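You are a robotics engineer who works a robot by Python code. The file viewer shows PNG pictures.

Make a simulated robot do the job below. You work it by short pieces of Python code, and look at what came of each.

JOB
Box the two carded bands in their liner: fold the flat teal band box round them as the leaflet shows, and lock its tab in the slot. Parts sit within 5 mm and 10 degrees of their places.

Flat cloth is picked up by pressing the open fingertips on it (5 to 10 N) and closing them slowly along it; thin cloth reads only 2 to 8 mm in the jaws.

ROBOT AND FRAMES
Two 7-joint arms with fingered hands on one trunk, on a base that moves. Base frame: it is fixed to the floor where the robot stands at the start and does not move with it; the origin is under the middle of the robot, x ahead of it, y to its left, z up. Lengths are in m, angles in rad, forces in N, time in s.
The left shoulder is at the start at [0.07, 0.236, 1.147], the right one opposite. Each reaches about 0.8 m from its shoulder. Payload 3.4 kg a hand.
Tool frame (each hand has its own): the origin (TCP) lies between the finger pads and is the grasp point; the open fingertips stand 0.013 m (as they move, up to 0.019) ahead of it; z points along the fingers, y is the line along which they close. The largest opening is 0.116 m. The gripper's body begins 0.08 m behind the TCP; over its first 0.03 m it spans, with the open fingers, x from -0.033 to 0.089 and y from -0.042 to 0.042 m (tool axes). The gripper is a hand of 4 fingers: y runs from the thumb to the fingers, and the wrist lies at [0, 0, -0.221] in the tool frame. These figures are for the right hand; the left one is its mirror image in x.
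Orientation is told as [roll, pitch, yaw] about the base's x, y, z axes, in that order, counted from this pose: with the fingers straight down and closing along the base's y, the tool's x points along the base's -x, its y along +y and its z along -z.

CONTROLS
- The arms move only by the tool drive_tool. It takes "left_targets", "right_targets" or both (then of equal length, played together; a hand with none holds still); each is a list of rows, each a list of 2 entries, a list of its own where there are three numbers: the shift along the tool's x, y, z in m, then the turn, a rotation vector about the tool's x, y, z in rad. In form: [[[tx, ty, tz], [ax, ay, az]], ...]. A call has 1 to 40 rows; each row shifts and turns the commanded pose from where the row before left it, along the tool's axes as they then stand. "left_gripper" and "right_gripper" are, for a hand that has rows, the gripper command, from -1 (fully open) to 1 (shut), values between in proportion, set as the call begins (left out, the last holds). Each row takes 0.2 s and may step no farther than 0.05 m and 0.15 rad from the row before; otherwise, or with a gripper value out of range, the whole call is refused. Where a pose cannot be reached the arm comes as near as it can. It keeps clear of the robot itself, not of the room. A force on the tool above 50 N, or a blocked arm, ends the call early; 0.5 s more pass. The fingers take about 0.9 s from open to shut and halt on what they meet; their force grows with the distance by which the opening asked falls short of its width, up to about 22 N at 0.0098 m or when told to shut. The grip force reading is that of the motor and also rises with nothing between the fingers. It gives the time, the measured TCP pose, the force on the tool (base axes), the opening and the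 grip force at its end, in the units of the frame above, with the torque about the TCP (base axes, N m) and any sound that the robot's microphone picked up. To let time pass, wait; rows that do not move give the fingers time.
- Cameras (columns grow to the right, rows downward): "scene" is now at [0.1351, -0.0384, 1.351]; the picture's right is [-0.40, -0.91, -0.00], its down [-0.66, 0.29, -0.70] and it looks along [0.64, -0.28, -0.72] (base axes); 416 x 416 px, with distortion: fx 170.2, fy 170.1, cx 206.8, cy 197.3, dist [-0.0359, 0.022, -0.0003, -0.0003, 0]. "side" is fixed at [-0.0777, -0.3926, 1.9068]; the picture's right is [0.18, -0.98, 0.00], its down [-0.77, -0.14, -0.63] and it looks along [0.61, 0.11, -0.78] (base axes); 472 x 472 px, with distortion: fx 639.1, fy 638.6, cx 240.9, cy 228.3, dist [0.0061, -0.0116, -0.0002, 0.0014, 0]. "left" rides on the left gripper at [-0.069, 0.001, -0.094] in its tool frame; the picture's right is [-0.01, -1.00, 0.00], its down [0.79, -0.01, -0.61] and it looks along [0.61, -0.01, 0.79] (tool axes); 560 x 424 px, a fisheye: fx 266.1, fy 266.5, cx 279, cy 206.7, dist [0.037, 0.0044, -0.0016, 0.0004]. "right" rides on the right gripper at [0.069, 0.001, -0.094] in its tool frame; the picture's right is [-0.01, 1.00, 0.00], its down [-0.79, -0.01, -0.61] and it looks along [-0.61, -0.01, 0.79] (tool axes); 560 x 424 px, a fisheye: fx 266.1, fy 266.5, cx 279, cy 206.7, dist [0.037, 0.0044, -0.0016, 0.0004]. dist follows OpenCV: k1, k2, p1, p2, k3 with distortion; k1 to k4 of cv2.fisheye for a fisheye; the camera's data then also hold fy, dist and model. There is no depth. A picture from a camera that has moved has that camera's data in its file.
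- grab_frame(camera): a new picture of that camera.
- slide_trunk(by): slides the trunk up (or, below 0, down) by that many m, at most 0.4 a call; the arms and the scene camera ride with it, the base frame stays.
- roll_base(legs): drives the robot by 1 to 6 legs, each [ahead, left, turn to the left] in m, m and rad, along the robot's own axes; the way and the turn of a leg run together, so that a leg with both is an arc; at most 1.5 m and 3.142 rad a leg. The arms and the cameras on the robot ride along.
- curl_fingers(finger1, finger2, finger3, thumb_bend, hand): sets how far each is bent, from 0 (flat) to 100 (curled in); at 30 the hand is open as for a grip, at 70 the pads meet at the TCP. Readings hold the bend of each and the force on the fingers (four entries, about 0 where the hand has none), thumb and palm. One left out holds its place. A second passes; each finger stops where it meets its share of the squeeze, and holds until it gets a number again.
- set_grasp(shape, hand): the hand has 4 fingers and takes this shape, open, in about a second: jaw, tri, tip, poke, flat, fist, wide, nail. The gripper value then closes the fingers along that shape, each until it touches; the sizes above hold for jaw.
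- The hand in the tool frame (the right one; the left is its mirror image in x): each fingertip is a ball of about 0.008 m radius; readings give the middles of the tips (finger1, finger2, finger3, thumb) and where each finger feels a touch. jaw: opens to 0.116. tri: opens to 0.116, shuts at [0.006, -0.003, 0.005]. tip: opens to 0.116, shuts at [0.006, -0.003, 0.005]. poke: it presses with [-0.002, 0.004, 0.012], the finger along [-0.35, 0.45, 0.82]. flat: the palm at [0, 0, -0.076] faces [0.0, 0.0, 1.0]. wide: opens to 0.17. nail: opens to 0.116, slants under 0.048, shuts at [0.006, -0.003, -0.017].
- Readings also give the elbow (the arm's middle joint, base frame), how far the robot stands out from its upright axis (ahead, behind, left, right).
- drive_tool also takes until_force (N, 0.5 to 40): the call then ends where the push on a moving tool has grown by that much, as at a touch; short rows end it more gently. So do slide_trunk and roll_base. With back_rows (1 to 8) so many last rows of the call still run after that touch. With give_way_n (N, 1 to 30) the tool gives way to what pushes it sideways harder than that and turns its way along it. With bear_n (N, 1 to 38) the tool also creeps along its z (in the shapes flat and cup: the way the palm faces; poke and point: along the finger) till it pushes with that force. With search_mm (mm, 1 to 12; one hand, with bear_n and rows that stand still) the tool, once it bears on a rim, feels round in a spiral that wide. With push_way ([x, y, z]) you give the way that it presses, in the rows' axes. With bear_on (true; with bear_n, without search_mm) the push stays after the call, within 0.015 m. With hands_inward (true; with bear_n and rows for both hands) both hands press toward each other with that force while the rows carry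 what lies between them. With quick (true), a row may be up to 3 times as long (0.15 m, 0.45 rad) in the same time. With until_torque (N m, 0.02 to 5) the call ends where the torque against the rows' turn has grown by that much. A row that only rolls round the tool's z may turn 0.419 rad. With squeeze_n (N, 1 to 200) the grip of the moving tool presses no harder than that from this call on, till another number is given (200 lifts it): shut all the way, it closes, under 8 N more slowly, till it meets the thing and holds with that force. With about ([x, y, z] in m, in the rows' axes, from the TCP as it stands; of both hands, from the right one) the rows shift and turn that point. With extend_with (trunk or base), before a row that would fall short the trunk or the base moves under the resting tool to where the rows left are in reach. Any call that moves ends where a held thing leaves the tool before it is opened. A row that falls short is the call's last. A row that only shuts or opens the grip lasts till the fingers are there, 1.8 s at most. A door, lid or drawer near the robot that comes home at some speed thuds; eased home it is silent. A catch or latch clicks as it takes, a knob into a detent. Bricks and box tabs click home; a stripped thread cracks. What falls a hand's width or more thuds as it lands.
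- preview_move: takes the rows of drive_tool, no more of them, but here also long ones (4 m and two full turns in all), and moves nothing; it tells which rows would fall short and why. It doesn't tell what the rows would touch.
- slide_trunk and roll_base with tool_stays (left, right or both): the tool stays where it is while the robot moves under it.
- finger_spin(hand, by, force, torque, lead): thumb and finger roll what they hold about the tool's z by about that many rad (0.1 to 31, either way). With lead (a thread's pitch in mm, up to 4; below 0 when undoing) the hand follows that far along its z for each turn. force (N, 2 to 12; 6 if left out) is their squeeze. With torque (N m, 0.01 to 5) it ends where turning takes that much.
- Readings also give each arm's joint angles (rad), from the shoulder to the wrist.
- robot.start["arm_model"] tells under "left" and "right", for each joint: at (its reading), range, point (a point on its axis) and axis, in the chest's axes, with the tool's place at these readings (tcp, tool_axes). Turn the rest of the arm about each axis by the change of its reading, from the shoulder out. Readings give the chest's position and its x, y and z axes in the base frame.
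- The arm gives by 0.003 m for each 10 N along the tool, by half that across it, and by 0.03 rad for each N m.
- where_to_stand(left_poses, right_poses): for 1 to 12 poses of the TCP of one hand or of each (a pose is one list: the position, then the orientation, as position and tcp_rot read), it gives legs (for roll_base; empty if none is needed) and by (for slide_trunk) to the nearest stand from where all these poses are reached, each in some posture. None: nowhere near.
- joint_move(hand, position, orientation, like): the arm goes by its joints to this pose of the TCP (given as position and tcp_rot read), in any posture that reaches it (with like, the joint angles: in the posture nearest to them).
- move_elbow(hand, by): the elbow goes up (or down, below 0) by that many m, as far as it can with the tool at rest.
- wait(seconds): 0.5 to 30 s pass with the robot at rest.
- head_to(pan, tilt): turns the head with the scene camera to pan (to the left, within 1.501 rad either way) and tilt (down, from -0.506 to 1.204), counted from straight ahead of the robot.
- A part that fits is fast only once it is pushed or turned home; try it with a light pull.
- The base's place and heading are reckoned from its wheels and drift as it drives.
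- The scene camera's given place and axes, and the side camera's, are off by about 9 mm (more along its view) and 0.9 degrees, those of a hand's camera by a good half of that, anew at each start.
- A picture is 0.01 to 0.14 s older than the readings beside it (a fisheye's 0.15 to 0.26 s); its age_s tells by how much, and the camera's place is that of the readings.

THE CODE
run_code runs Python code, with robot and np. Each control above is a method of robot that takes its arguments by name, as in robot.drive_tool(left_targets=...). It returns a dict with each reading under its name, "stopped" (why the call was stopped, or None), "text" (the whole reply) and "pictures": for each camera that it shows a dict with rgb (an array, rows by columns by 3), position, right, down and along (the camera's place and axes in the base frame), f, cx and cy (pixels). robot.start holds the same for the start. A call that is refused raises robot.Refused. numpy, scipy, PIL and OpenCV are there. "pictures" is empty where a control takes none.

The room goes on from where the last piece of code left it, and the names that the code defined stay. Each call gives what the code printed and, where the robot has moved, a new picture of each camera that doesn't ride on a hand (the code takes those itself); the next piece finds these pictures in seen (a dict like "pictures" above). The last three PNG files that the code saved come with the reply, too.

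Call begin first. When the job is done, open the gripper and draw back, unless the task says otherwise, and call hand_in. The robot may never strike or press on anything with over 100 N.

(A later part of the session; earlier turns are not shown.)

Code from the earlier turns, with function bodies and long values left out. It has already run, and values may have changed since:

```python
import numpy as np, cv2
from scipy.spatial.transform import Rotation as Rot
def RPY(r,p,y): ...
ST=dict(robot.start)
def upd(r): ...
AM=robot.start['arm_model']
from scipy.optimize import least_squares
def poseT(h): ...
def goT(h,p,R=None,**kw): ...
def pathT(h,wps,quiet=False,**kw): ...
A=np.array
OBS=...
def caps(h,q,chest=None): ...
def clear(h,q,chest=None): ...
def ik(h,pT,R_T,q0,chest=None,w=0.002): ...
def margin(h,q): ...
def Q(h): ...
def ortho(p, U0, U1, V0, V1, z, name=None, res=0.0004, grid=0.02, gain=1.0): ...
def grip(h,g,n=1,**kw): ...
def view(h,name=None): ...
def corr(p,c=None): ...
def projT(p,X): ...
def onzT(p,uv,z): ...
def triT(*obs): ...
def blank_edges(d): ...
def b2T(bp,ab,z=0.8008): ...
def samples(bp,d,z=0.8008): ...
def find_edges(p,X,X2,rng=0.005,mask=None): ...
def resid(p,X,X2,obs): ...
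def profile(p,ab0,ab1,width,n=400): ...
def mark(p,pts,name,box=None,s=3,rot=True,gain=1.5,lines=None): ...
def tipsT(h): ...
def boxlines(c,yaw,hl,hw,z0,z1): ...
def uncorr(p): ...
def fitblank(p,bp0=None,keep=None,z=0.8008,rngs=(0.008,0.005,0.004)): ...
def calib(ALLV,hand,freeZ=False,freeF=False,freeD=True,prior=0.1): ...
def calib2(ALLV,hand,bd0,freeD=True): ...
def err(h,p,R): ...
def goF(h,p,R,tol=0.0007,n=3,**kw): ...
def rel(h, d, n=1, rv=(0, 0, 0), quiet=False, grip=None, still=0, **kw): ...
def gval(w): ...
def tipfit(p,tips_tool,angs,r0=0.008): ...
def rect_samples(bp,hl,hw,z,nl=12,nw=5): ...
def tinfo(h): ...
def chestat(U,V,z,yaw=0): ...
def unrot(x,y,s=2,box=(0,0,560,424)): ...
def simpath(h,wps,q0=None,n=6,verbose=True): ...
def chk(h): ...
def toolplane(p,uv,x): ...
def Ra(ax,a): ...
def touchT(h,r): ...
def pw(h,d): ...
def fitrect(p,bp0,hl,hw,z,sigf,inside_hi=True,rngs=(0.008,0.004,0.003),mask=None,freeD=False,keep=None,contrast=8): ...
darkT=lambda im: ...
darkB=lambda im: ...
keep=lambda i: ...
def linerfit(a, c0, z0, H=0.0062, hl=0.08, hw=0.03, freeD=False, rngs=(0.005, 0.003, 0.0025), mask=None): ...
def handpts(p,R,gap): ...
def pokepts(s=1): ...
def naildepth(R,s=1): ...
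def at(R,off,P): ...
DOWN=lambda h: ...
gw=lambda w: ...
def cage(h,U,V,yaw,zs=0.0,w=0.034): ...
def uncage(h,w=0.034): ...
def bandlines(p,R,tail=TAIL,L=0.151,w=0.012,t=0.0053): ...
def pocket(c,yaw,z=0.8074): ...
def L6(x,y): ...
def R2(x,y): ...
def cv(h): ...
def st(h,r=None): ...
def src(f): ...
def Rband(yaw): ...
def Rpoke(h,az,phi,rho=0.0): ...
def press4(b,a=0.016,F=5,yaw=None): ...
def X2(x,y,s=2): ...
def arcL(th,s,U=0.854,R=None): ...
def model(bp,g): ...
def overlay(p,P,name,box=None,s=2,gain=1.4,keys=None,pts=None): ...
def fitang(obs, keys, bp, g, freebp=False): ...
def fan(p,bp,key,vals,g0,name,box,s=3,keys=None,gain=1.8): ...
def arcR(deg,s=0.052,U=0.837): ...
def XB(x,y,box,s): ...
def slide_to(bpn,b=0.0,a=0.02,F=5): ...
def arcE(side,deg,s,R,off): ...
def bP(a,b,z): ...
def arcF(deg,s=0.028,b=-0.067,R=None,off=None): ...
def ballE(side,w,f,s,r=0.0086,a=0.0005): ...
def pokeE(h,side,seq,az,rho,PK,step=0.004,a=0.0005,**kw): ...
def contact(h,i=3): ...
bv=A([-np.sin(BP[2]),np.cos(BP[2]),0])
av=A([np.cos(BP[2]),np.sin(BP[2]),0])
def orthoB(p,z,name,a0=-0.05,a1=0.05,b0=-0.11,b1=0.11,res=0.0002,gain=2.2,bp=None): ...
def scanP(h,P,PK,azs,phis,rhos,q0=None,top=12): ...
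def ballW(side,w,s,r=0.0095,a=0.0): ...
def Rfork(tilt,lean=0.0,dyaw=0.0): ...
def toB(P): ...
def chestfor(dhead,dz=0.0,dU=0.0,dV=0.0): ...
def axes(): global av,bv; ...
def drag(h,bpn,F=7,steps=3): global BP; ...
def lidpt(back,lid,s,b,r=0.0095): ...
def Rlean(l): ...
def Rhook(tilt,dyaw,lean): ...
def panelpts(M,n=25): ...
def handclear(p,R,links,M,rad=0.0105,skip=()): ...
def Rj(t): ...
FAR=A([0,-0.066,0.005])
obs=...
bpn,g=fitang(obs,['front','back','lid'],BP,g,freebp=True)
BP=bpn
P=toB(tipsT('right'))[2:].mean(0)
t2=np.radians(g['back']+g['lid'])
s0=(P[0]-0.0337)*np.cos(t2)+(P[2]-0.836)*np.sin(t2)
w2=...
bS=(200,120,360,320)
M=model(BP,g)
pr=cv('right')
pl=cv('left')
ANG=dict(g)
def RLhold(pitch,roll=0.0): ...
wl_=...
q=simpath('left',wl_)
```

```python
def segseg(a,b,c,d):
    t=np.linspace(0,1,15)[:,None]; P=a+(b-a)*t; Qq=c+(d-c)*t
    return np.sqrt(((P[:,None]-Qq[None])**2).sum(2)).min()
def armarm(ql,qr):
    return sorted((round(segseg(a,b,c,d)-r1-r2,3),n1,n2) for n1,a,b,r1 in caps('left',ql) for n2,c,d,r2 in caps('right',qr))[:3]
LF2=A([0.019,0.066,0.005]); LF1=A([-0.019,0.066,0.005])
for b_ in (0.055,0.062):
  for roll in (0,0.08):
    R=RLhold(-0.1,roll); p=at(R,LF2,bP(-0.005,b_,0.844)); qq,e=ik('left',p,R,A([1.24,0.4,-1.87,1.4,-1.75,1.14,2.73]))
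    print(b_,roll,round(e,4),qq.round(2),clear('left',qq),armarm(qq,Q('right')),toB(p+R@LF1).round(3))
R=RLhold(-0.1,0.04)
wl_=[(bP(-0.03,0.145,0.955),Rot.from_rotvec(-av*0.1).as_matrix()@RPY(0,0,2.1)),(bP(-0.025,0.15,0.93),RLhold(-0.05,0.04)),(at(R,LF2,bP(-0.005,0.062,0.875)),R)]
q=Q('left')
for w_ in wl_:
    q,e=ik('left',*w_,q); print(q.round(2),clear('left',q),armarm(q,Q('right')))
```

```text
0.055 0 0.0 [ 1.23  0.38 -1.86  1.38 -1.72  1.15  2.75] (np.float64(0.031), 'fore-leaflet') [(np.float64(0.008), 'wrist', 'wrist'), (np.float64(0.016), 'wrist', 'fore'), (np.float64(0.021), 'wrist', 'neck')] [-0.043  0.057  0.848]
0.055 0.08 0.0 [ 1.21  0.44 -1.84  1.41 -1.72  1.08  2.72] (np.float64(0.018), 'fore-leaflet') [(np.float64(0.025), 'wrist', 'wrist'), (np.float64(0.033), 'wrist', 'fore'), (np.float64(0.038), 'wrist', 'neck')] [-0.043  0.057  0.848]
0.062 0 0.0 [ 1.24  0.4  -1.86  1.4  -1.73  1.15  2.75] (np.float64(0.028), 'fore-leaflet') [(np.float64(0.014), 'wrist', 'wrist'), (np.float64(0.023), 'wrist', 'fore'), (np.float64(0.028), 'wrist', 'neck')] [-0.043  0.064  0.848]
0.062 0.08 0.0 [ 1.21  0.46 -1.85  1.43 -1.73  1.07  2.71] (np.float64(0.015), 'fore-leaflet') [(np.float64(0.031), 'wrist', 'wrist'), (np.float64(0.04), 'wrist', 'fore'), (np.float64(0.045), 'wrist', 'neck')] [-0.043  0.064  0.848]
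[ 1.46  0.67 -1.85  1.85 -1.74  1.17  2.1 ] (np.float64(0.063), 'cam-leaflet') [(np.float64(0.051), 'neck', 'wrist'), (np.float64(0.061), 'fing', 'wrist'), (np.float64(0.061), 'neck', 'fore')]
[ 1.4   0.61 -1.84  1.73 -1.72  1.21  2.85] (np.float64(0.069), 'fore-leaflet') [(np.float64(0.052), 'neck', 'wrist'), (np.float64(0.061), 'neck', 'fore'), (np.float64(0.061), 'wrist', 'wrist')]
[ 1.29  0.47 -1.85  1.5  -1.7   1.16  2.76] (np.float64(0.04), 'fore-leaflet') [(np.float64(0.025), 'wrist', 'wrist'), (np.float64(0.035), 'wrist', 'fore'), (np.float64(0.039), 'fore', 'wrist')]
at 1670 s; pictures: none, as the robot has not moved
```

```python
p,R=poseT('right'); T0=tipsT('right')[3]; Rn=Rot.from_rotvec(av*0.16).as_matrix()@R
TH=A([0.019,-0.066,0.005])
goT('right',at(Rn,TH,T0+A([0,0,0.0005])),Rn,astep=0.025); st('right'); print(toB(tipsT('right'))[2:])
RH0=RLhold(-0.1,-0.03)
wl_=[(bP(-0.03,0.145,0.955),Rot.from_rotvec(-av*0.1).as_matrix()@RPY(0,0,2.1)),(bP(-0.025,0.14,0.93),RLhold(-0.05,0.0)),(at(RH0,LF2,bP(-0.005,0.056,0.875)),RH0)]
pathT('left',wl_); chk('left'); print(armarm(Q('left'),Q('right')))
goF('left',at(RH0,LF2,bP(-0.005,0.056,0.850)),RH0,step=0.008); chk('left'); print(armarm(Q('left'),Q('right')),toB(tipsT('left')))
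M=model(BP,ANG)
pr=cv('right'); pl=cv('left'); overlay(pr,M,'/tmp/r.png',s=2,gain=1.6); overlay(pl,M,'/tmp/l.png',s=2,gain=1.8)
```

```text
right t 1671.5 p [ 0.7982 -0.2925  0.8596] rpy [ 0.133 -0.158  1.379] F [ 0.1 -0.8  2.9] gap 0.1137 ff 0.0 stop None ['right_touch: [-, -, -, [0.0219, -0.0717, 0.0092]]']
right p [ 0.7981 -0.2924  0.8598] meanF [ 0.58 -0.99  2.62] gap 0.1139 ff 0.1 fingerF [0.0, 0.0, 0.0, 0.0, 2.4, 0.0] touch [None, None, None, [0.0223, -0.0725, 0.0097]]
[[ 0.0007  0.0175  0.8486]
 [-0.     -0.0206  0.8442]]
left t 1675.5 p [ 0.8654 -0.1755  0.8833] rpy [-0.025 -0.099  2.91 ] F [ 0.2  0.7 -1.2] gap 0.1157 ff 0.1 stop None ['right_touch: [-, -, -, [0.0232, -0.072, 0.0097]]']
   q [ 1.29  0.42 -1.83  1.48 -1.72  1.24  2.8 ] (np.float64(0.05), 'fore-leaflet')
[(np.float64(0.041), 'wrist', 'wrist'), (np.float64(0.053), 'fore', 'wrist'), (np.float64(0.053), 'wrist', 'fore')]
left t 1678.9 p [ 0.8656 -0.1768  0.8585] rpy [-0.031 -0.099  2.91 ] F [-0.2  0.1  0.7] gap 0.1157 ff 0.1 stop None ['right_touch: [-, -, -, [0.0226, -0.0724, 0.0103]]']
   q [ 1.25  0.37 -1.87  1.39 -1.73  1.18  2.77] (np.float64(0.04), 'fore-leaflet')
[(np.float64(0.037), 'wrist', 'wrist'), (np.float64(0.048), 'wrist', 'fore'), (np.float64(0.05), 'fore', 'wrist')] [[-0.0423  0.0579  0.8531]
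 [-0.0048  0.0555  0.8503]
 [ 0.0016  0.1879  0.8544]
 [-0.0351  0.1899  0.8575]]
at 1680 s; pictures: scene, side, r.png, l.png
```

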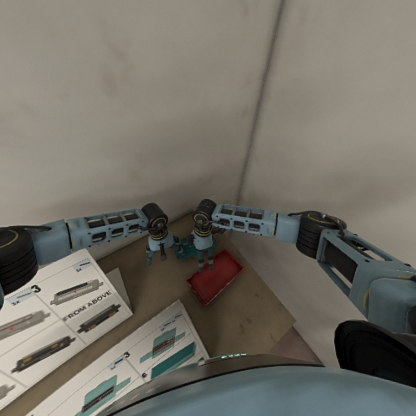

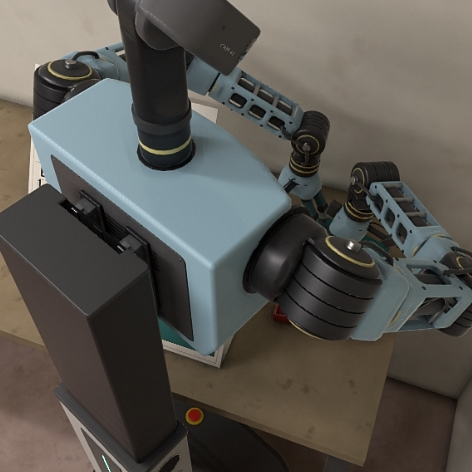

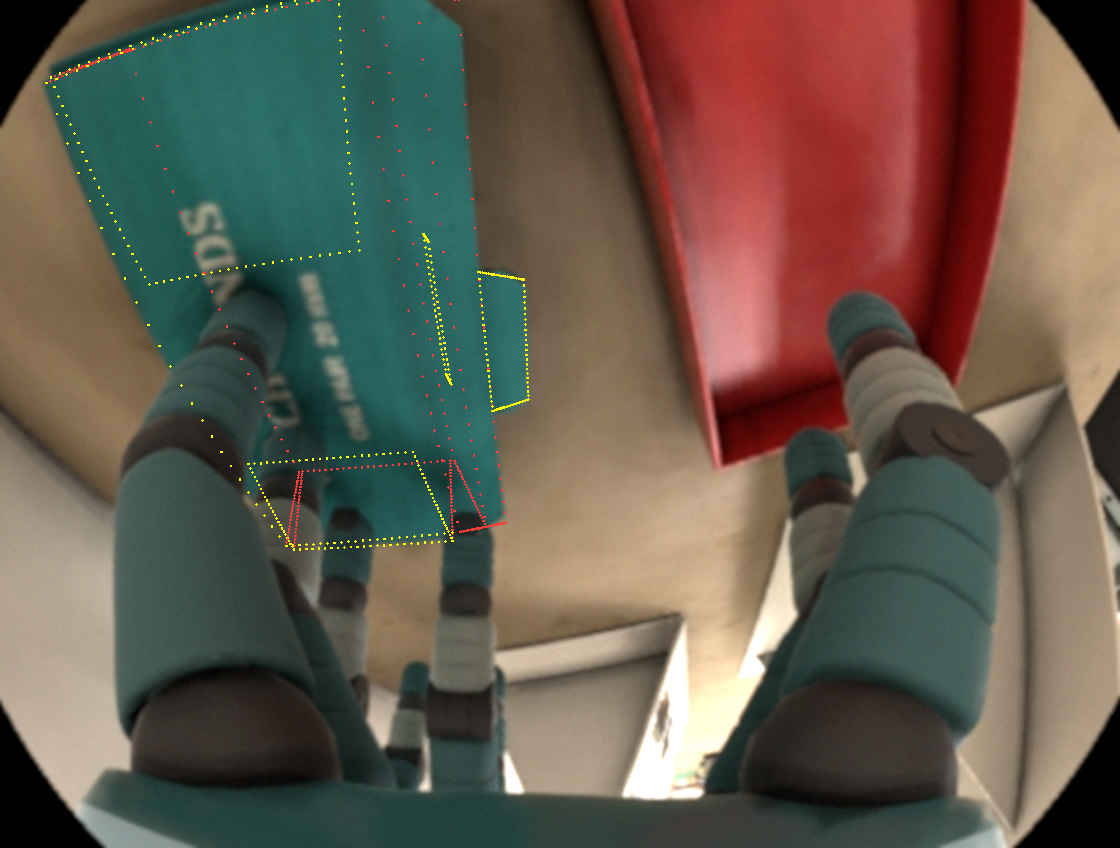

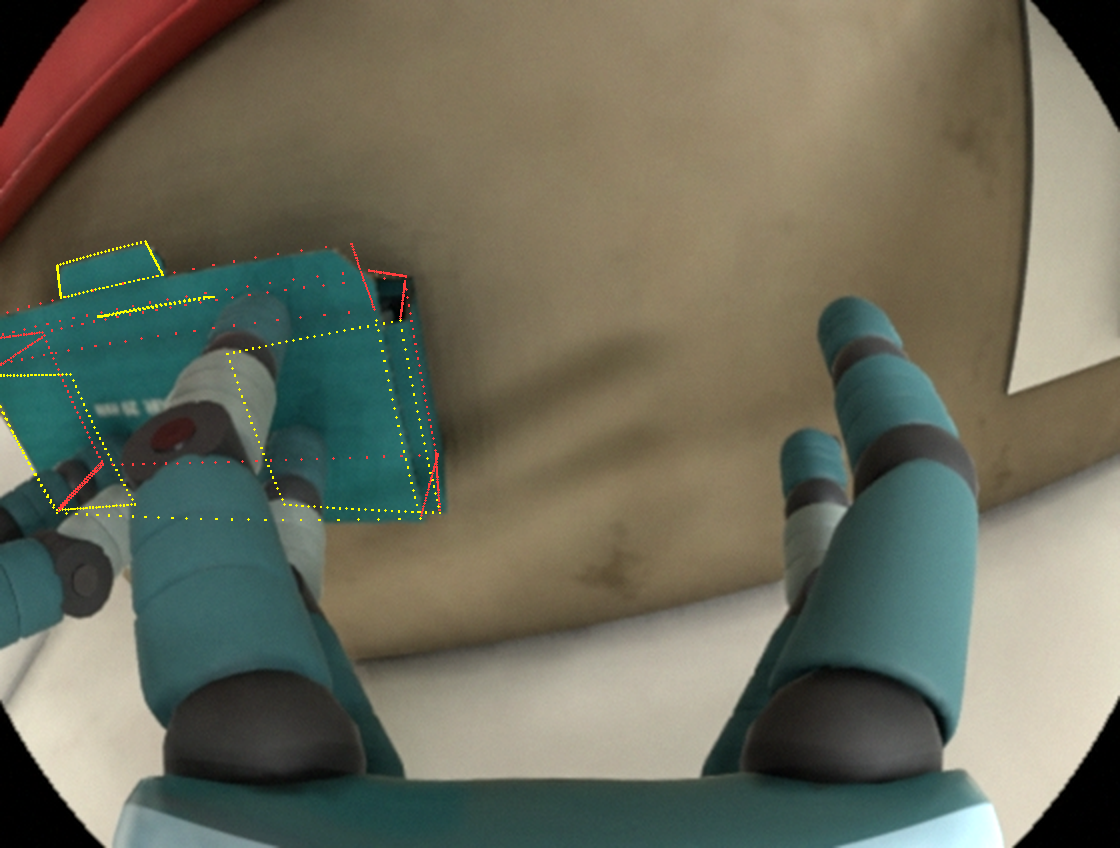

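```python
rel('left',A([0,0,-0.009]),8,until_force=1.5); st('left'); print(toB(tipsT('left'))[:2])
rel('right',A([0,0,0.006]),3); st('left'); print(toB(tipsT('left'))[:2])
rel('right',A([0,0,0.045])-0.015*bv,3)
NEAR=lambda gap: A([-0.019,gap/2+0.008,0.005])   # finger2, the one nearer the middle
Rt=Rj(0.62)
wr_=[(bP(-0.05,-0.03,0.91),Rj(0.3)),(at(Rt,NEAR(0.044),bP(-0.062,0,0.875)),Rt)]
simpath('right',wr_+[(at(Rt,NEAR(0.044),bP(-0.055,0,0.823)),Rt)])
pathT('right',wr_,grip=gval(0.044)); st('right'); print(ST['right_fingertips'],toB(tipsT('right'))); print(armarm(Q('left'),Q('right')))
pr=cv('right'); pl=cv('left'); overlay(pr,M,'/tmp/r.png',s=2,gain=1.6); overlay(pl,M,'/tmp/l.png',box=(0,70,240,280),s=4,gain=1.8,pts=tipsT('right'))
```

```text
left t 1682.2 p [ 0.865  -0.1777  0.8516] rpy [-0.029 -0.098  2.908] F [ 0.1 -0.2  1.4] gap 0.1157 ff 0.1 stop stopped in row 8 (left hand): the force on the tool changed by as much as was asked; the commanded pose now lies on the row's line, as far along as the tool got ['left_touch: [-, [0.0188, 0.0667, 0.0104], -, -]', 'right_touch: [-, -, -, [0.0219, -0.0689, 0.0112]]', "stopped in row 8 (left hand): the force on the tool changed by as much as was asked; the commanded pose now lies on the row's line, as far along as the tool got"]
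left p [ 0.8649 -0.1777  0.8518] meanF [-0.27 -0.51  1.67] gap 0.1157 ff 0.0 fingerF [0.0, 1.6, 0.0, 0.0, 0.2, 0.1] touch [None, [0.0191, 0.0668, 0.0108], None, None]
[[-0.0429  0.057   0.8466]
 [-0.0051  0.0543  0.8428]]
right t 1683.9 p [ 0.7959 -0.2917  0.8654] rpy [ 0.133 -0.162  1.383] F [-0.7  0.3  0.1] gap 0.1153 ff 0.0 stop None ['left_touch: [-, [0.0183, 0.066, 0.0115], -, -]']
left p [ 0.8649 -0.1778  0.8518] meanF [-0.54 -0.42  1.56] gap 0.1157 ff 0.0 fingerF [0.0, 1.7, 0.0, 0.0, 0.1, 0.0] touch [None, [0.0191, 0.0657, 0.0119], None, None]
[[-0.0428  0.0569  0.8466]
 [-0.0047  0.0548  0.8437]]
right t 1685.5 p [ 0.7927 -0.3053  0.9108] rpy [ 0.131 -0.161  1.383] F [ 0.6 -0.3  0.5] gap 0.1153 ff 0.0 stop None ['left_touch: [-, [0.0192, 0.0661, 0.011], -, -]']
[ 0.8078 -0.3216  0.91  ] 0.0 [ 0.95  0.61 -1.47  1.91 -2.41  1.36  1.17] 0.45 (np.float64(0.111), 'wrist-leaflet') worst (np.float64(0.111), 'wrist-leaflet')
[ 0.8191 -0.3125  0.8965] 0.0 [ 1.04  0.61 -1.79  1.98 -2.84  1.22  1.54] 0.02 (np.float64(0.073), 'wrist-leaflet') worst (np.float64(0.073), 'wrist-leaflet')
[ 0.826  -0.3138  0.8445] 0.0 [ 1.22  0.45 -2.11  1.8  -2.84  1.05  1.82] 0.02 (np.float64(0.089), 'neck-table') worst (np.float64(0.073), 'wrist-leaflet')
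right t 1687.5 p [ 0.8194 -0.3126  0.8979] rpy [-0.618  0.002  1.385] F [-0.7 -0.2  0. ] gap 0.0423 ff 0.0 stop None ['left_touch: [-, [0.0186, 0.0659, 0.0111], -, -]']
right p [ 0.8193 -0.3128  0.8978] meanF [-0.14 -0.1   0.19] gap 0.0428 ff 0.1 fingerF [0.1, 0.0, 0.1, 0.0, 0.1, 0.0] touch None
[[0.0185, 0.0299, 0.005], [-0.0191, 0.0298, 0.0048], [-0.0186, -0.0302, 0.0052], [0.0191, -0.0296, 0.0053]] [[-0.0619 -0.0377  0.8765]
 [-0.0618 -0.0001  0.8766]
 [-0.0126 -0.0007  0.911 ]
 [-0.0132 -0.0384  0.9106]]
[(np.float64(0.072), 'neck', 'fing'), (np.float64(0.077), 'fing', 'fing'), (np.float64(0.078), 'neck', 'neck')]
at 1689 s; pictures: scene, side, r.png, l.png
```

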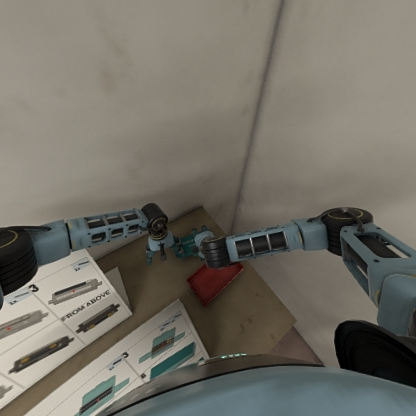

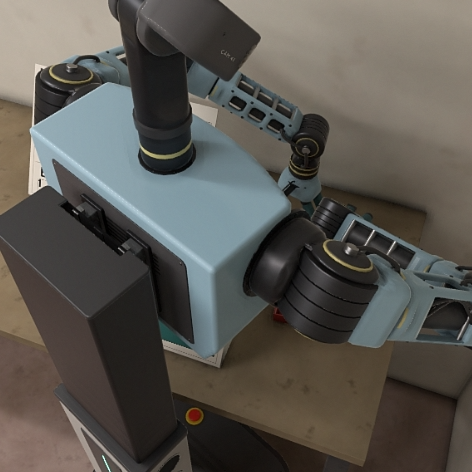

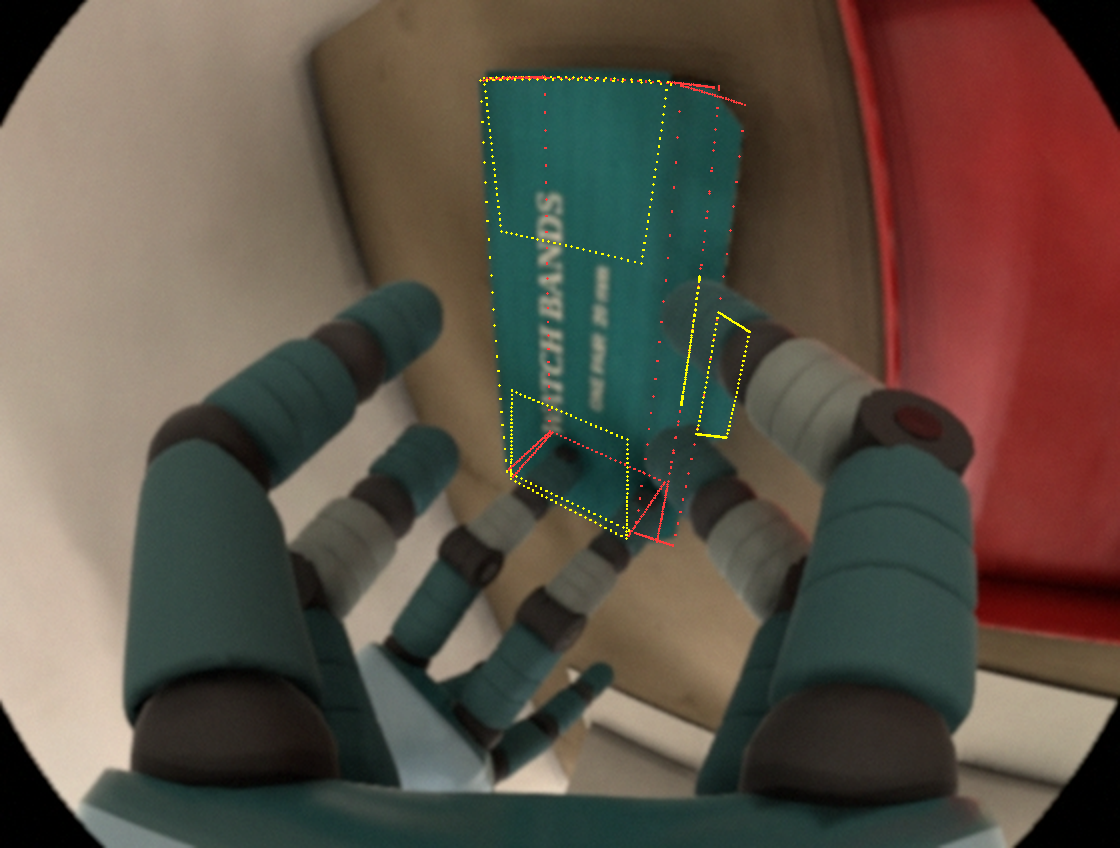

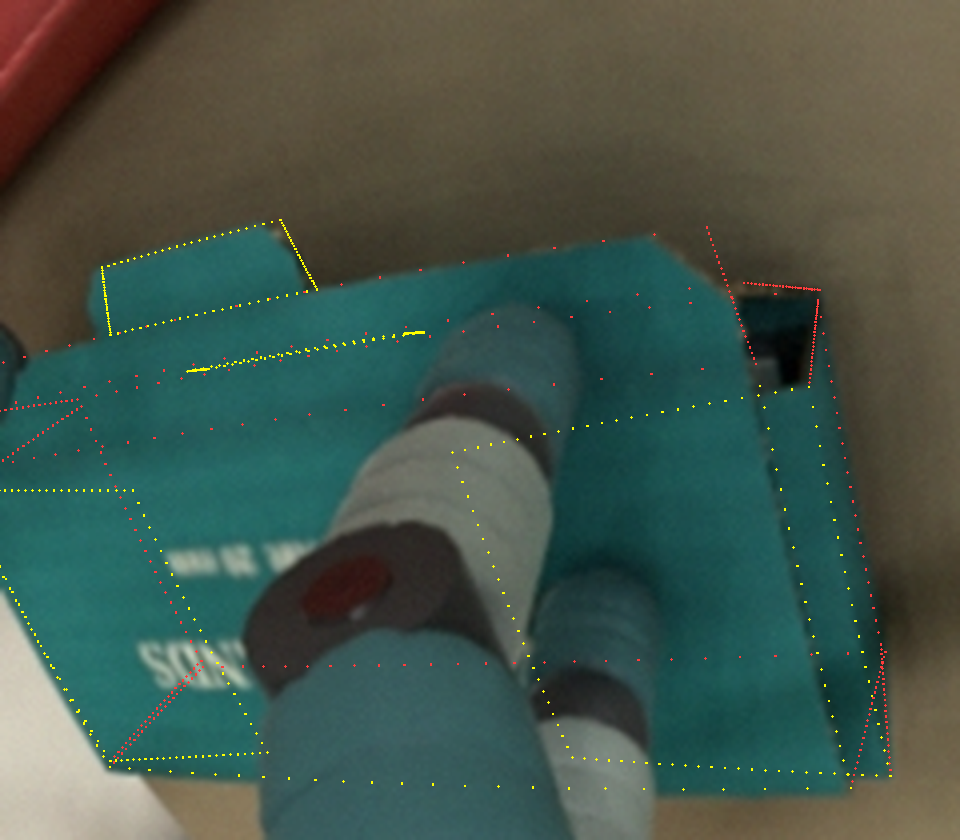

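```python
chk('right'); print([np.round(x,2) for x in AM['right']['range']])
def onplane(p,uv,P0,n,guess):
    n=A(n,float); e1=np.cross(n,[0.3,0.2,0.9]); e1/=np.linalg.norm(e1); e2=np.cross(n,e1)
    G=A(guess)-n*((A(guess)-P0)@n)
    s=least_squares(lambda x: np.ravel(projT(p,(G+x[0]*e1+x[1]*e2)[None]))-A(uv),[0,0]); return G+s.x[0]*e1+s.x[1]*e2
p,R=poseT('right')
for nm,uv,x in (('hub',X2(918,420),0.030),('tip',X2(697,313),0.019)):
    P=onplane(pr,uv,p+R@A([x,0,0]),R[:,0],p+R@A([x,0.04,-0.02])); print(nm,((P-p)@R).round(4))
for t in (0.5,0.55,0.62):
    for side in (0,0.12):
        R=Rot.from_rotvec(av*side).as_matrix()@Rj(t); q,e=ik('right',at(R,NEAR(0.044),bP(-0.055,0,0.823)),R,Q('right')); print(t,side,round(e,4),q.round(2),round(margin('right',q),2),clear('right',q))
```

```text
   q [ 0.98  0.61 -1.73  1.98 -2.86  1.24  1.5 ] (np.float64(0.069), 'wrist-leaflet')
[array([-1.15,  2.97]), array([-0.4 ,  2.57]), array([-2.57,  2.57]), array([0.03, 2.51]), array([-2.86,  2.86]), array([-2.01,  2.01]), array([-3.,  3.])]
hub [ 0.03    0.0488 -0.0391]
tip [0.019  0.0301 0.0117]
0.5 0 0.0 [ 0.95  0.53 -1.73  1.74 -2.74  1.1   1.42] 0.12 (np.float64(0.093), 'neck-table')
0.5 0.12 0.0 [ 0.94  0.6  -1.72  1.76 -2.72  0.95  1.43] 0.14 (np.float64(0.09), 'neck-table')
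0.55 0 0.0 [ 0.94  0.54 -1.75  1.76 -2.82  1.1   1.47] 0.04 (np.float64(0.092), 'neck-table')
0.55 0.12 0.0 [ 0.92  0.61 -1.73  1.78 -2.82  0.95  1.49] 0.04 (np.float64(0.089), 'neck-table')
0.62 0 0.0001 [ 1.22  0.45 -2.12  1.79 -2.84  1.04  1.82] 0.02 (np.float64(0.089), 'neck-table')
0.62 0.12 0.0058 [ 1.5   0.29 -2.46  1.8  -2.84  0.83  2.25] 0.02 (np.float64(0.088), 'neck-table')
at 1689 s; pictures: none, as the robot has not moved
```

```python
Rt=Rj(0.52); N2=A(ST['right_fingertips'][1]); N2=A([-0.019,0.0299,0.005])
Ct=A([-0.0515,0.834])
def ballT(tau,s=0.0068,r=0.0084,b=0.0):
    t=np.radians(tau); return bP(Ct[0]-s*np.cos(t)-r*np.sin(t),b,Ct[1]-s*np.sin(t)+r*np.cos(t))
def rep():
    upd(robot.wait(seconds=0.5)); P=toB(tipsT('right'))[1]; d=P[[0,2]]-Ct; rr=np.hypot(*d)
    ang=np.degrees(np.arctan2(-d[1],-d[0]))+np.degrees(np.arcsin(min(1,0.0084/rr)))
    print('ball',P.round(4),'rad',round(rr,4),'tau~',round(ang,1),'fR',ST['right_finger forces'],'fL',ST['left_finger forces'][:2],ST.get('right_touch') if 'right_touch' in ST['text'] else None, [l for l in ST['text'].split('\n') if 'sound' in l.lower() or 'click' in l.lower()])
goF('right',at(Rt,N2,ballT(0)+A([0,0,0.006])),Rt,step=0.01); chk('right'); rep()
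for tau in (0,15,30,45,60,75):
    goT('right',at(Rt,N2,ballT(tau)),Rt,step=0.002,quiet=True); rep()
g=dict(ANG); g.update(tab=75); M=model(BP,g)
bLt=(0,80,160,200); bRt=(260,100,440,280)
pr=cv('right'); pl=cv('left'); overlay(pr,M,'/tmp/r.png',box=bRt,s=5,gain=1.8); overlay(pl,M,'/tmp/l.png',box=bLt,s=7,gain=2.0,pts=tipsT('right'))
```

```text
right t 1692.5 p [ 0.8256 -0.3131  0.8671] rpy [-0.521 -0.001  1.38 ] F [ 0.3 -0.7  0.1] gap 0.0428 ff 0.0 stop None ['left_touch: [-, [0.0189, 0.0655, 0.0112], -, -]']
   q [ 0.97  0.56 -1.71  1.84 -2.74  1.18  1.43] (np.float64(0.083), 'wrist-leaflet')
ball [-0.0572  0.0006  0.8481] rad 0.0152 tau~ -34.5 fR [0.0, 0.0, 0.0, 0.0, 0.1, 0.0] fL [0.0, 1.7] None []
ball [-0.0586 -0.0003  0.8441] rad 0.0123 tau~ -11.7 fR [0.0, 0.8, 0.1, 0.0, 0.1, 0.0] fL [0.1, 1.7] [None, [-0.0215, 0.0316, 0.013], None, None] []
ball [-0.0592  0.0002  0.8401] rad 0.0098 tau~ 20.6 fR [0.0, 1.6, 0.0, 0.0, 0.0, 0.0] fL [0.1, 1.5] [None, [-0.0172, 0.0331, 0.0141], None, None] []
ball [-0.0619  0.      0.8376] rad 0.011 tau~ 30.8 fR [0.0, 1.4, 0.0, 0.0, 0.1, 0.0] fL [0.0, 2.0] [None, [-0.0176, 0.0334, 0.0133], None, None] []
ball [-0.0629 -0.0002  0.8362] rad 0.0116 tau~ 35.6 fR [0.0, 1.2, 0.0, 0.1, 0.1, 0.0] fL [0.1, 1.7] [None, [-0.0193, 0.0302, 0.012], None, None] []
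ball [-0.0631  0.0015  0.833 ] rad 0.0116 tau~ 51.3 fR [0.0, 1.4, 0.1, 0.0, 0.1, 0.1] fL [0.1, 1.6] [None, [-0.0184, 0.0288, 0.0106], None, None] []
ball [-0.0631  0.0006  0.83  ] rad 0.0123 tau~ 62.1 fR [0.1, 1.8, 0.1, 0.0, 0.1, 0.0] fL [0.1, 1.5] [None, [-0.0193, 0.0279, 0.0103], None, None] []
at 1703 s; pictures: scene, side, r.png, l.png
```

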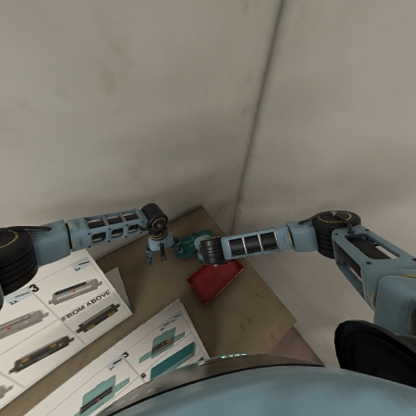

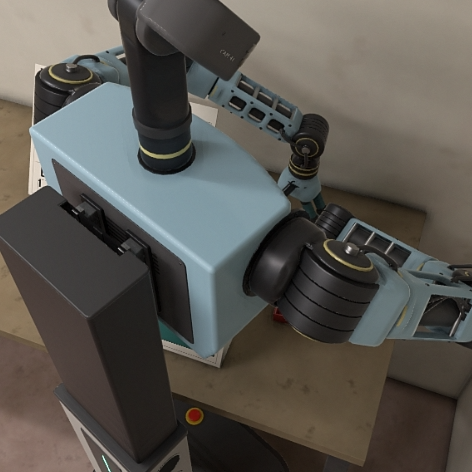

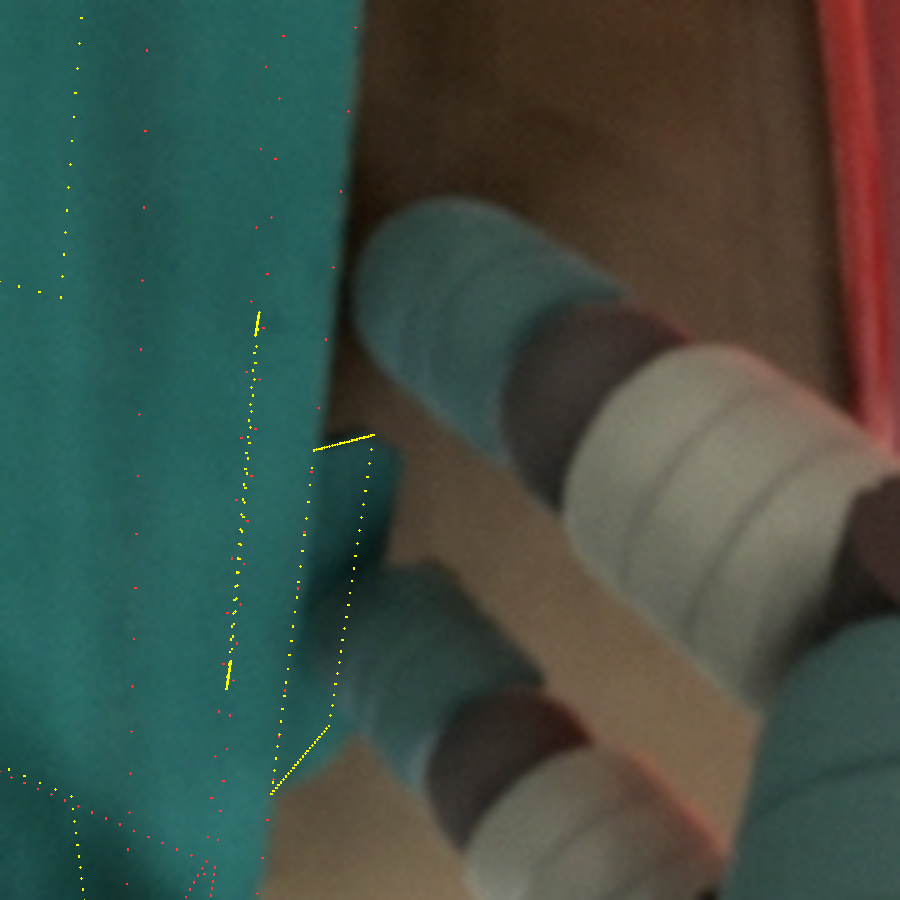

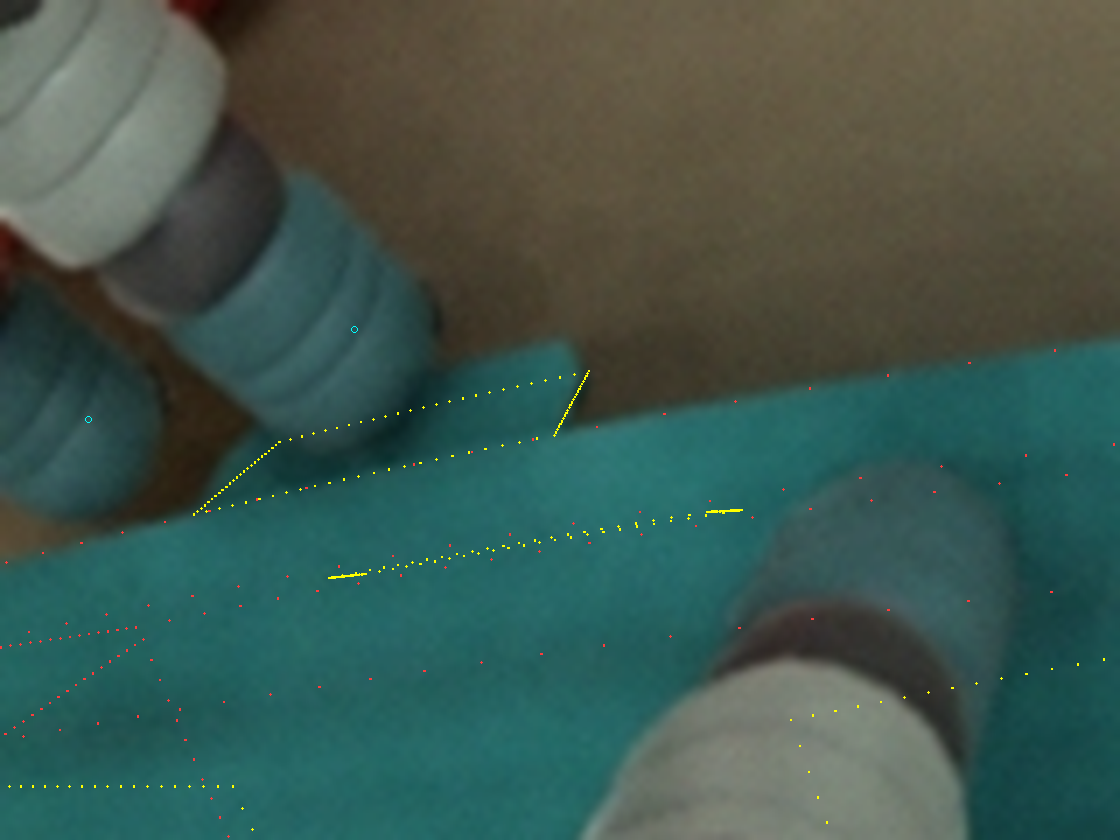

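```python
Ct=A([-0.052,0.8335])
for tau in (85,100,112):
    goT('right',at(Rt,N2,ballT(tau,s=0.0062)),Rt,step=0.002,quiet=True); rep()
g=dict(ANG); g.update(tab=100); M=model(BP,g)
pr=cv('right'); pl=cv('left'); overlay(pr,M,'/tmp/r.png',box=bRt,s=5,gain=2.2); overlay(pl,M,'/tmp/l.png',box=bLt,s=7,gain=2.4,pts=tipsT('right'))
```

```text
ball [-0.0625 -0.001   0.8302] rad 0.011 tau~ 67.1 fR [0.1, 1.7, 0.0, 0.0, 0.0, 0.1] fL [0.0, 1.1] [None, [-0.0191, 0.0258, 0.0105], None, None] []
ball [-0.0586  0.0001  0.8252] rad 0.0106 tau~ 103.6 fR [0.1, 1.2, 0.0, 0.0, 0.0, 0.0] fL [0.0, 1.6] [None, [-0.0191, 0.0245, 0.008], None, None] []
ball [-0.059  -0.0006  0.8244] rad 0.0115 tau~ 99.5 fR [0.0, 1.1, 0.0, 0.1, 0.0, 0.0] fL [0.0, 1.6] [None, [-0.0188, 0.0246, 0.007], None, None] []
at 1708 s; pictures: scene, side, r.png, l.png
```

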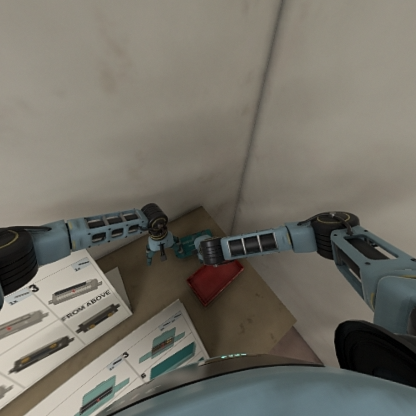

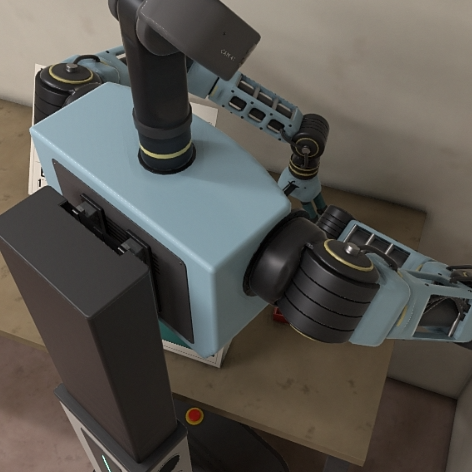

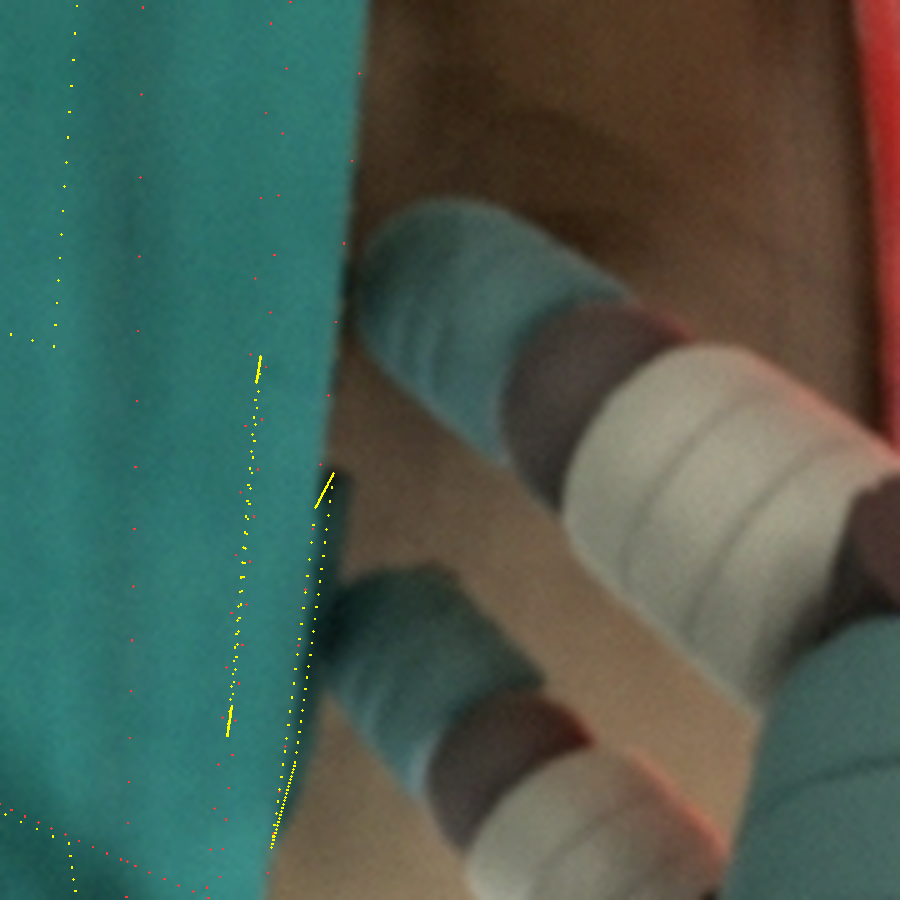

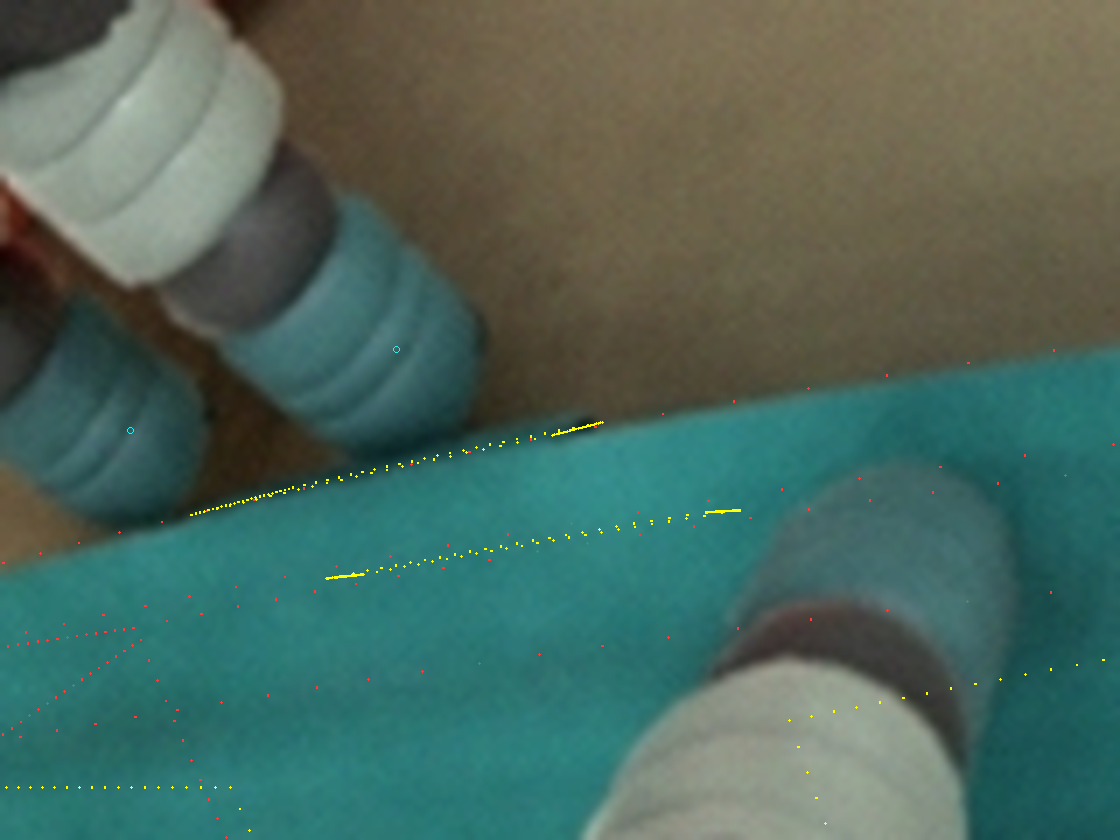

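```python
goT('right',at(Rt,N2,bP(-0.0555,0,0.8238)),Rt,step=0.0015,quiet=True); rep()
goT('right',at(Rt,N2,bP(-0.0528,0,0.8236)),Rt,step=0.0015,quiet=True); rep(); print(ST.get('right_touch'))
g=dict(ANG); g.update(tab=130); M=model(BP,g)
pr=cv('right'); pl=cv('left'); overlay(pr,M,'/tmp/r.png',box=bRt,s=5,gain=2.2); overlay(pl,M,'/tmp/l.png',box=(0,80,240,280),s=4,gain=2.4,pts=tipsT('right'))
```

```text
ball [-0.0558  0.0007  0.8231] rad 0.0111 tau~ 119.0 fR [0.1, 1.0, 0.0, 0.1, 0.0, 0.1] fL [0.0, 1.6] [None, [-0.0201, 0.0224, 0.0044], None, None] []
ball [-0.0535  0.0008  0.8234] rad 0.0102 tau~ 136.8 fR [0.0, 1.4, 0.0, 0.0, 0.1, 0.0] fL [0.0, 1.9] [None, [-0.0191, 0.0222, 0.0044], None, None] []
[None, [-0.0191, 0.0222, 0.0044], None, None]
at 1712 s; pictures: scene, side, r.png, l.png
```

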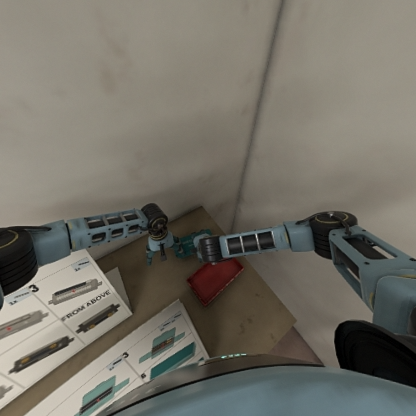

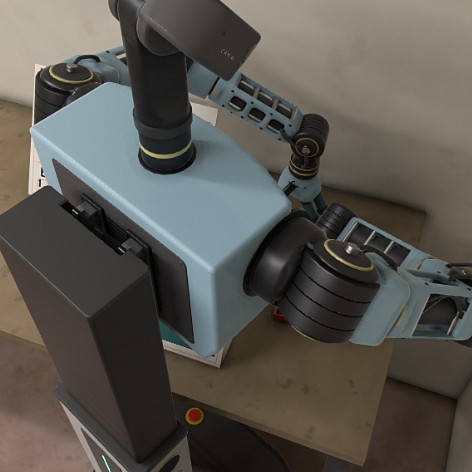

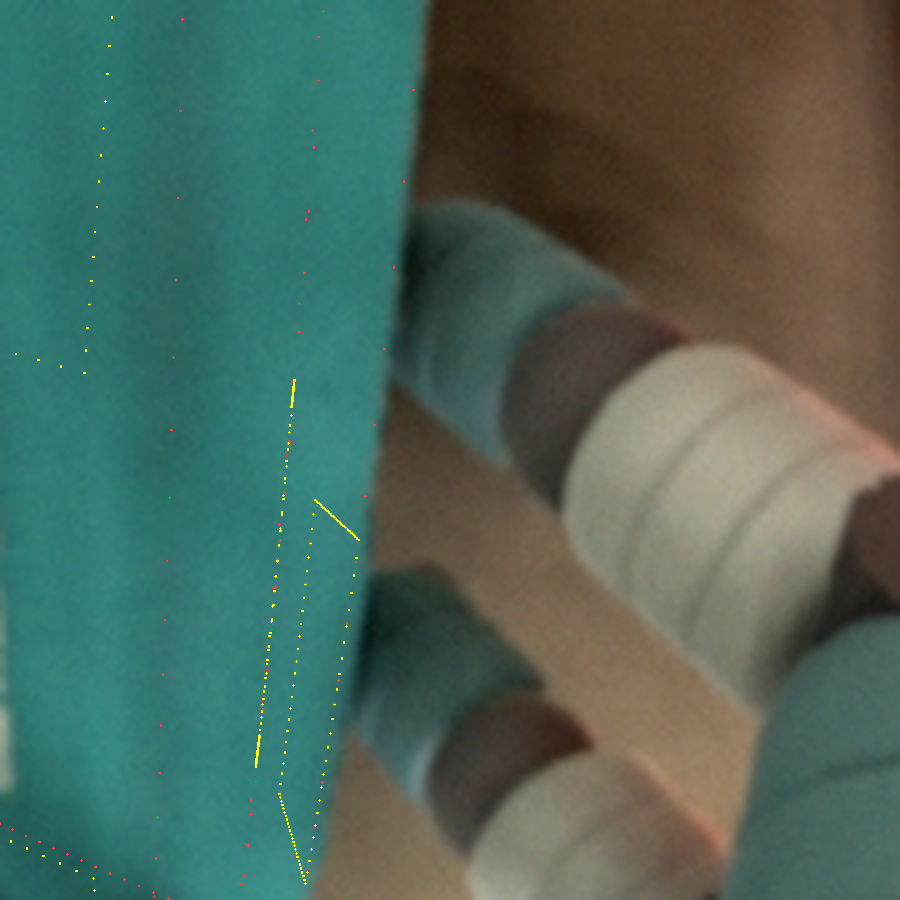

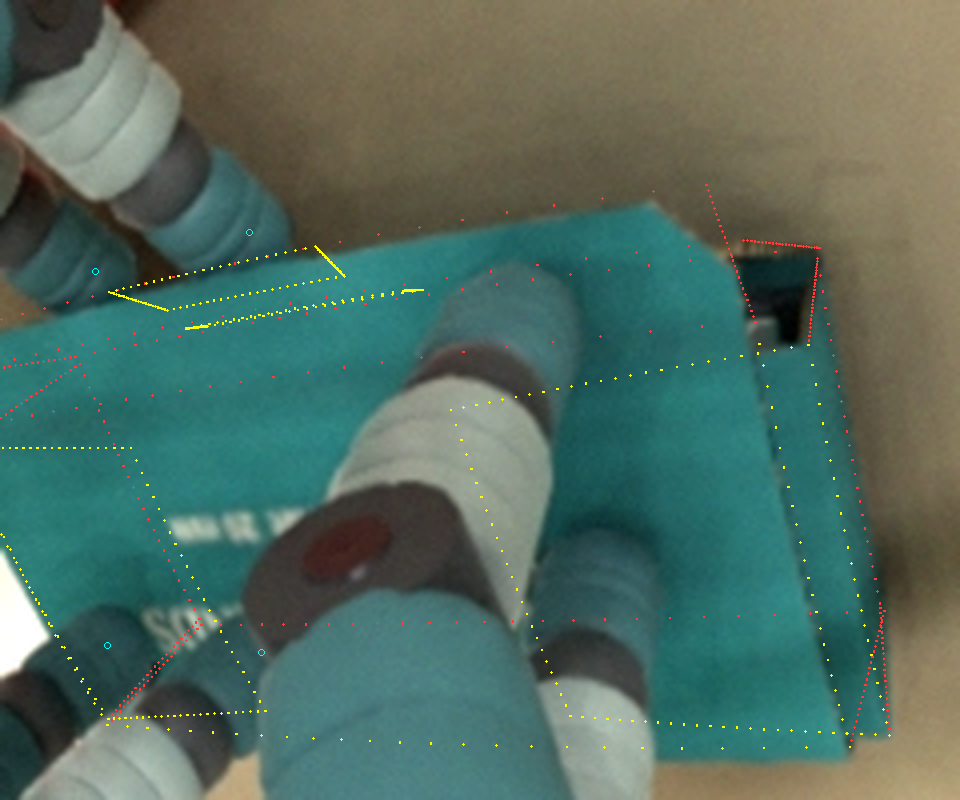

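```python
upd(robot.wait(seconds=25)); rep()
rel('right',-0.018*av+A([0,0,0.003]),6); rel('right',-0.008*av+A([0,0,0.025]),4)
# side view of the tab
Rv2=Rj(0.52)
goT('right',at(Rv2,N2,bP(-0.095,-0.03,0.862)),Rv2,grip=gval(0.08)); chk('right')
print(toB(tipsT('right')))
g=dict(ANG); g.update(tab=100); M=model(BP,g)
pr=cv('right'); pl=cv('left'); overlay(pr,M,'/tmp/r.png',s=2,gain=2.0); overlay(pl,M,'/tmp/l.png',box=bLt,s=7,gain=2.4)
```

```text
ball [-0.0525  0.0006  0.8236] rad 0.0099 tau~ 145.2 fR [0.1, 0.6, 0.0, 0.0, 0.1, 0.0] fL [0.0, 1.7] [None, [-0.0186, 0.0225, 0.0042], None, None] []
right t 1739.3 p [ 0.8139 -0.312   0.8458] rpy [-0.515 -0.002  1.381] F [-0.1 -0.6  0.2] gap 0.0428 ff 0.0 stop None ['left_touch: [-, [0.0186, 0.0658, 0.0112], -, -]']
right t 1740.7 p [ 0.8069 -0.3115  0.8711] rpy [-0.515 -0.001  1.38 ] F [0.1 0.5 0.2] gap 0.0428 ff 0.2 stop None ['left_touch: [-, [0.019, 0.0661, 0.0116], -, -]']
right t 1741.7 p [ 0.7837 -0.3362  0.8809] rpy [-0.522  0.     1.391] F [-0.2 -0.1 -0.6] gap 0.081 ff 0.0 stop None ['left_touch: [-, [0.019, 0.0659, 0.0109], -, -]']
   q [ 0.98  0.73 -1.75  2.04 -2.8   1.19  1.46] (np.float64(0.091), 'wrist-leaflet')
[[-0.1091 -0.0684  0.8538]
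 [-0.1103 -0.0297  0.8533]
 [-0.0269 -0.0295  0.9005]
 [-0.0267 -0.0677  0.9002]]
at 1743 s; pictures: scene, side, r.png, l.png
```

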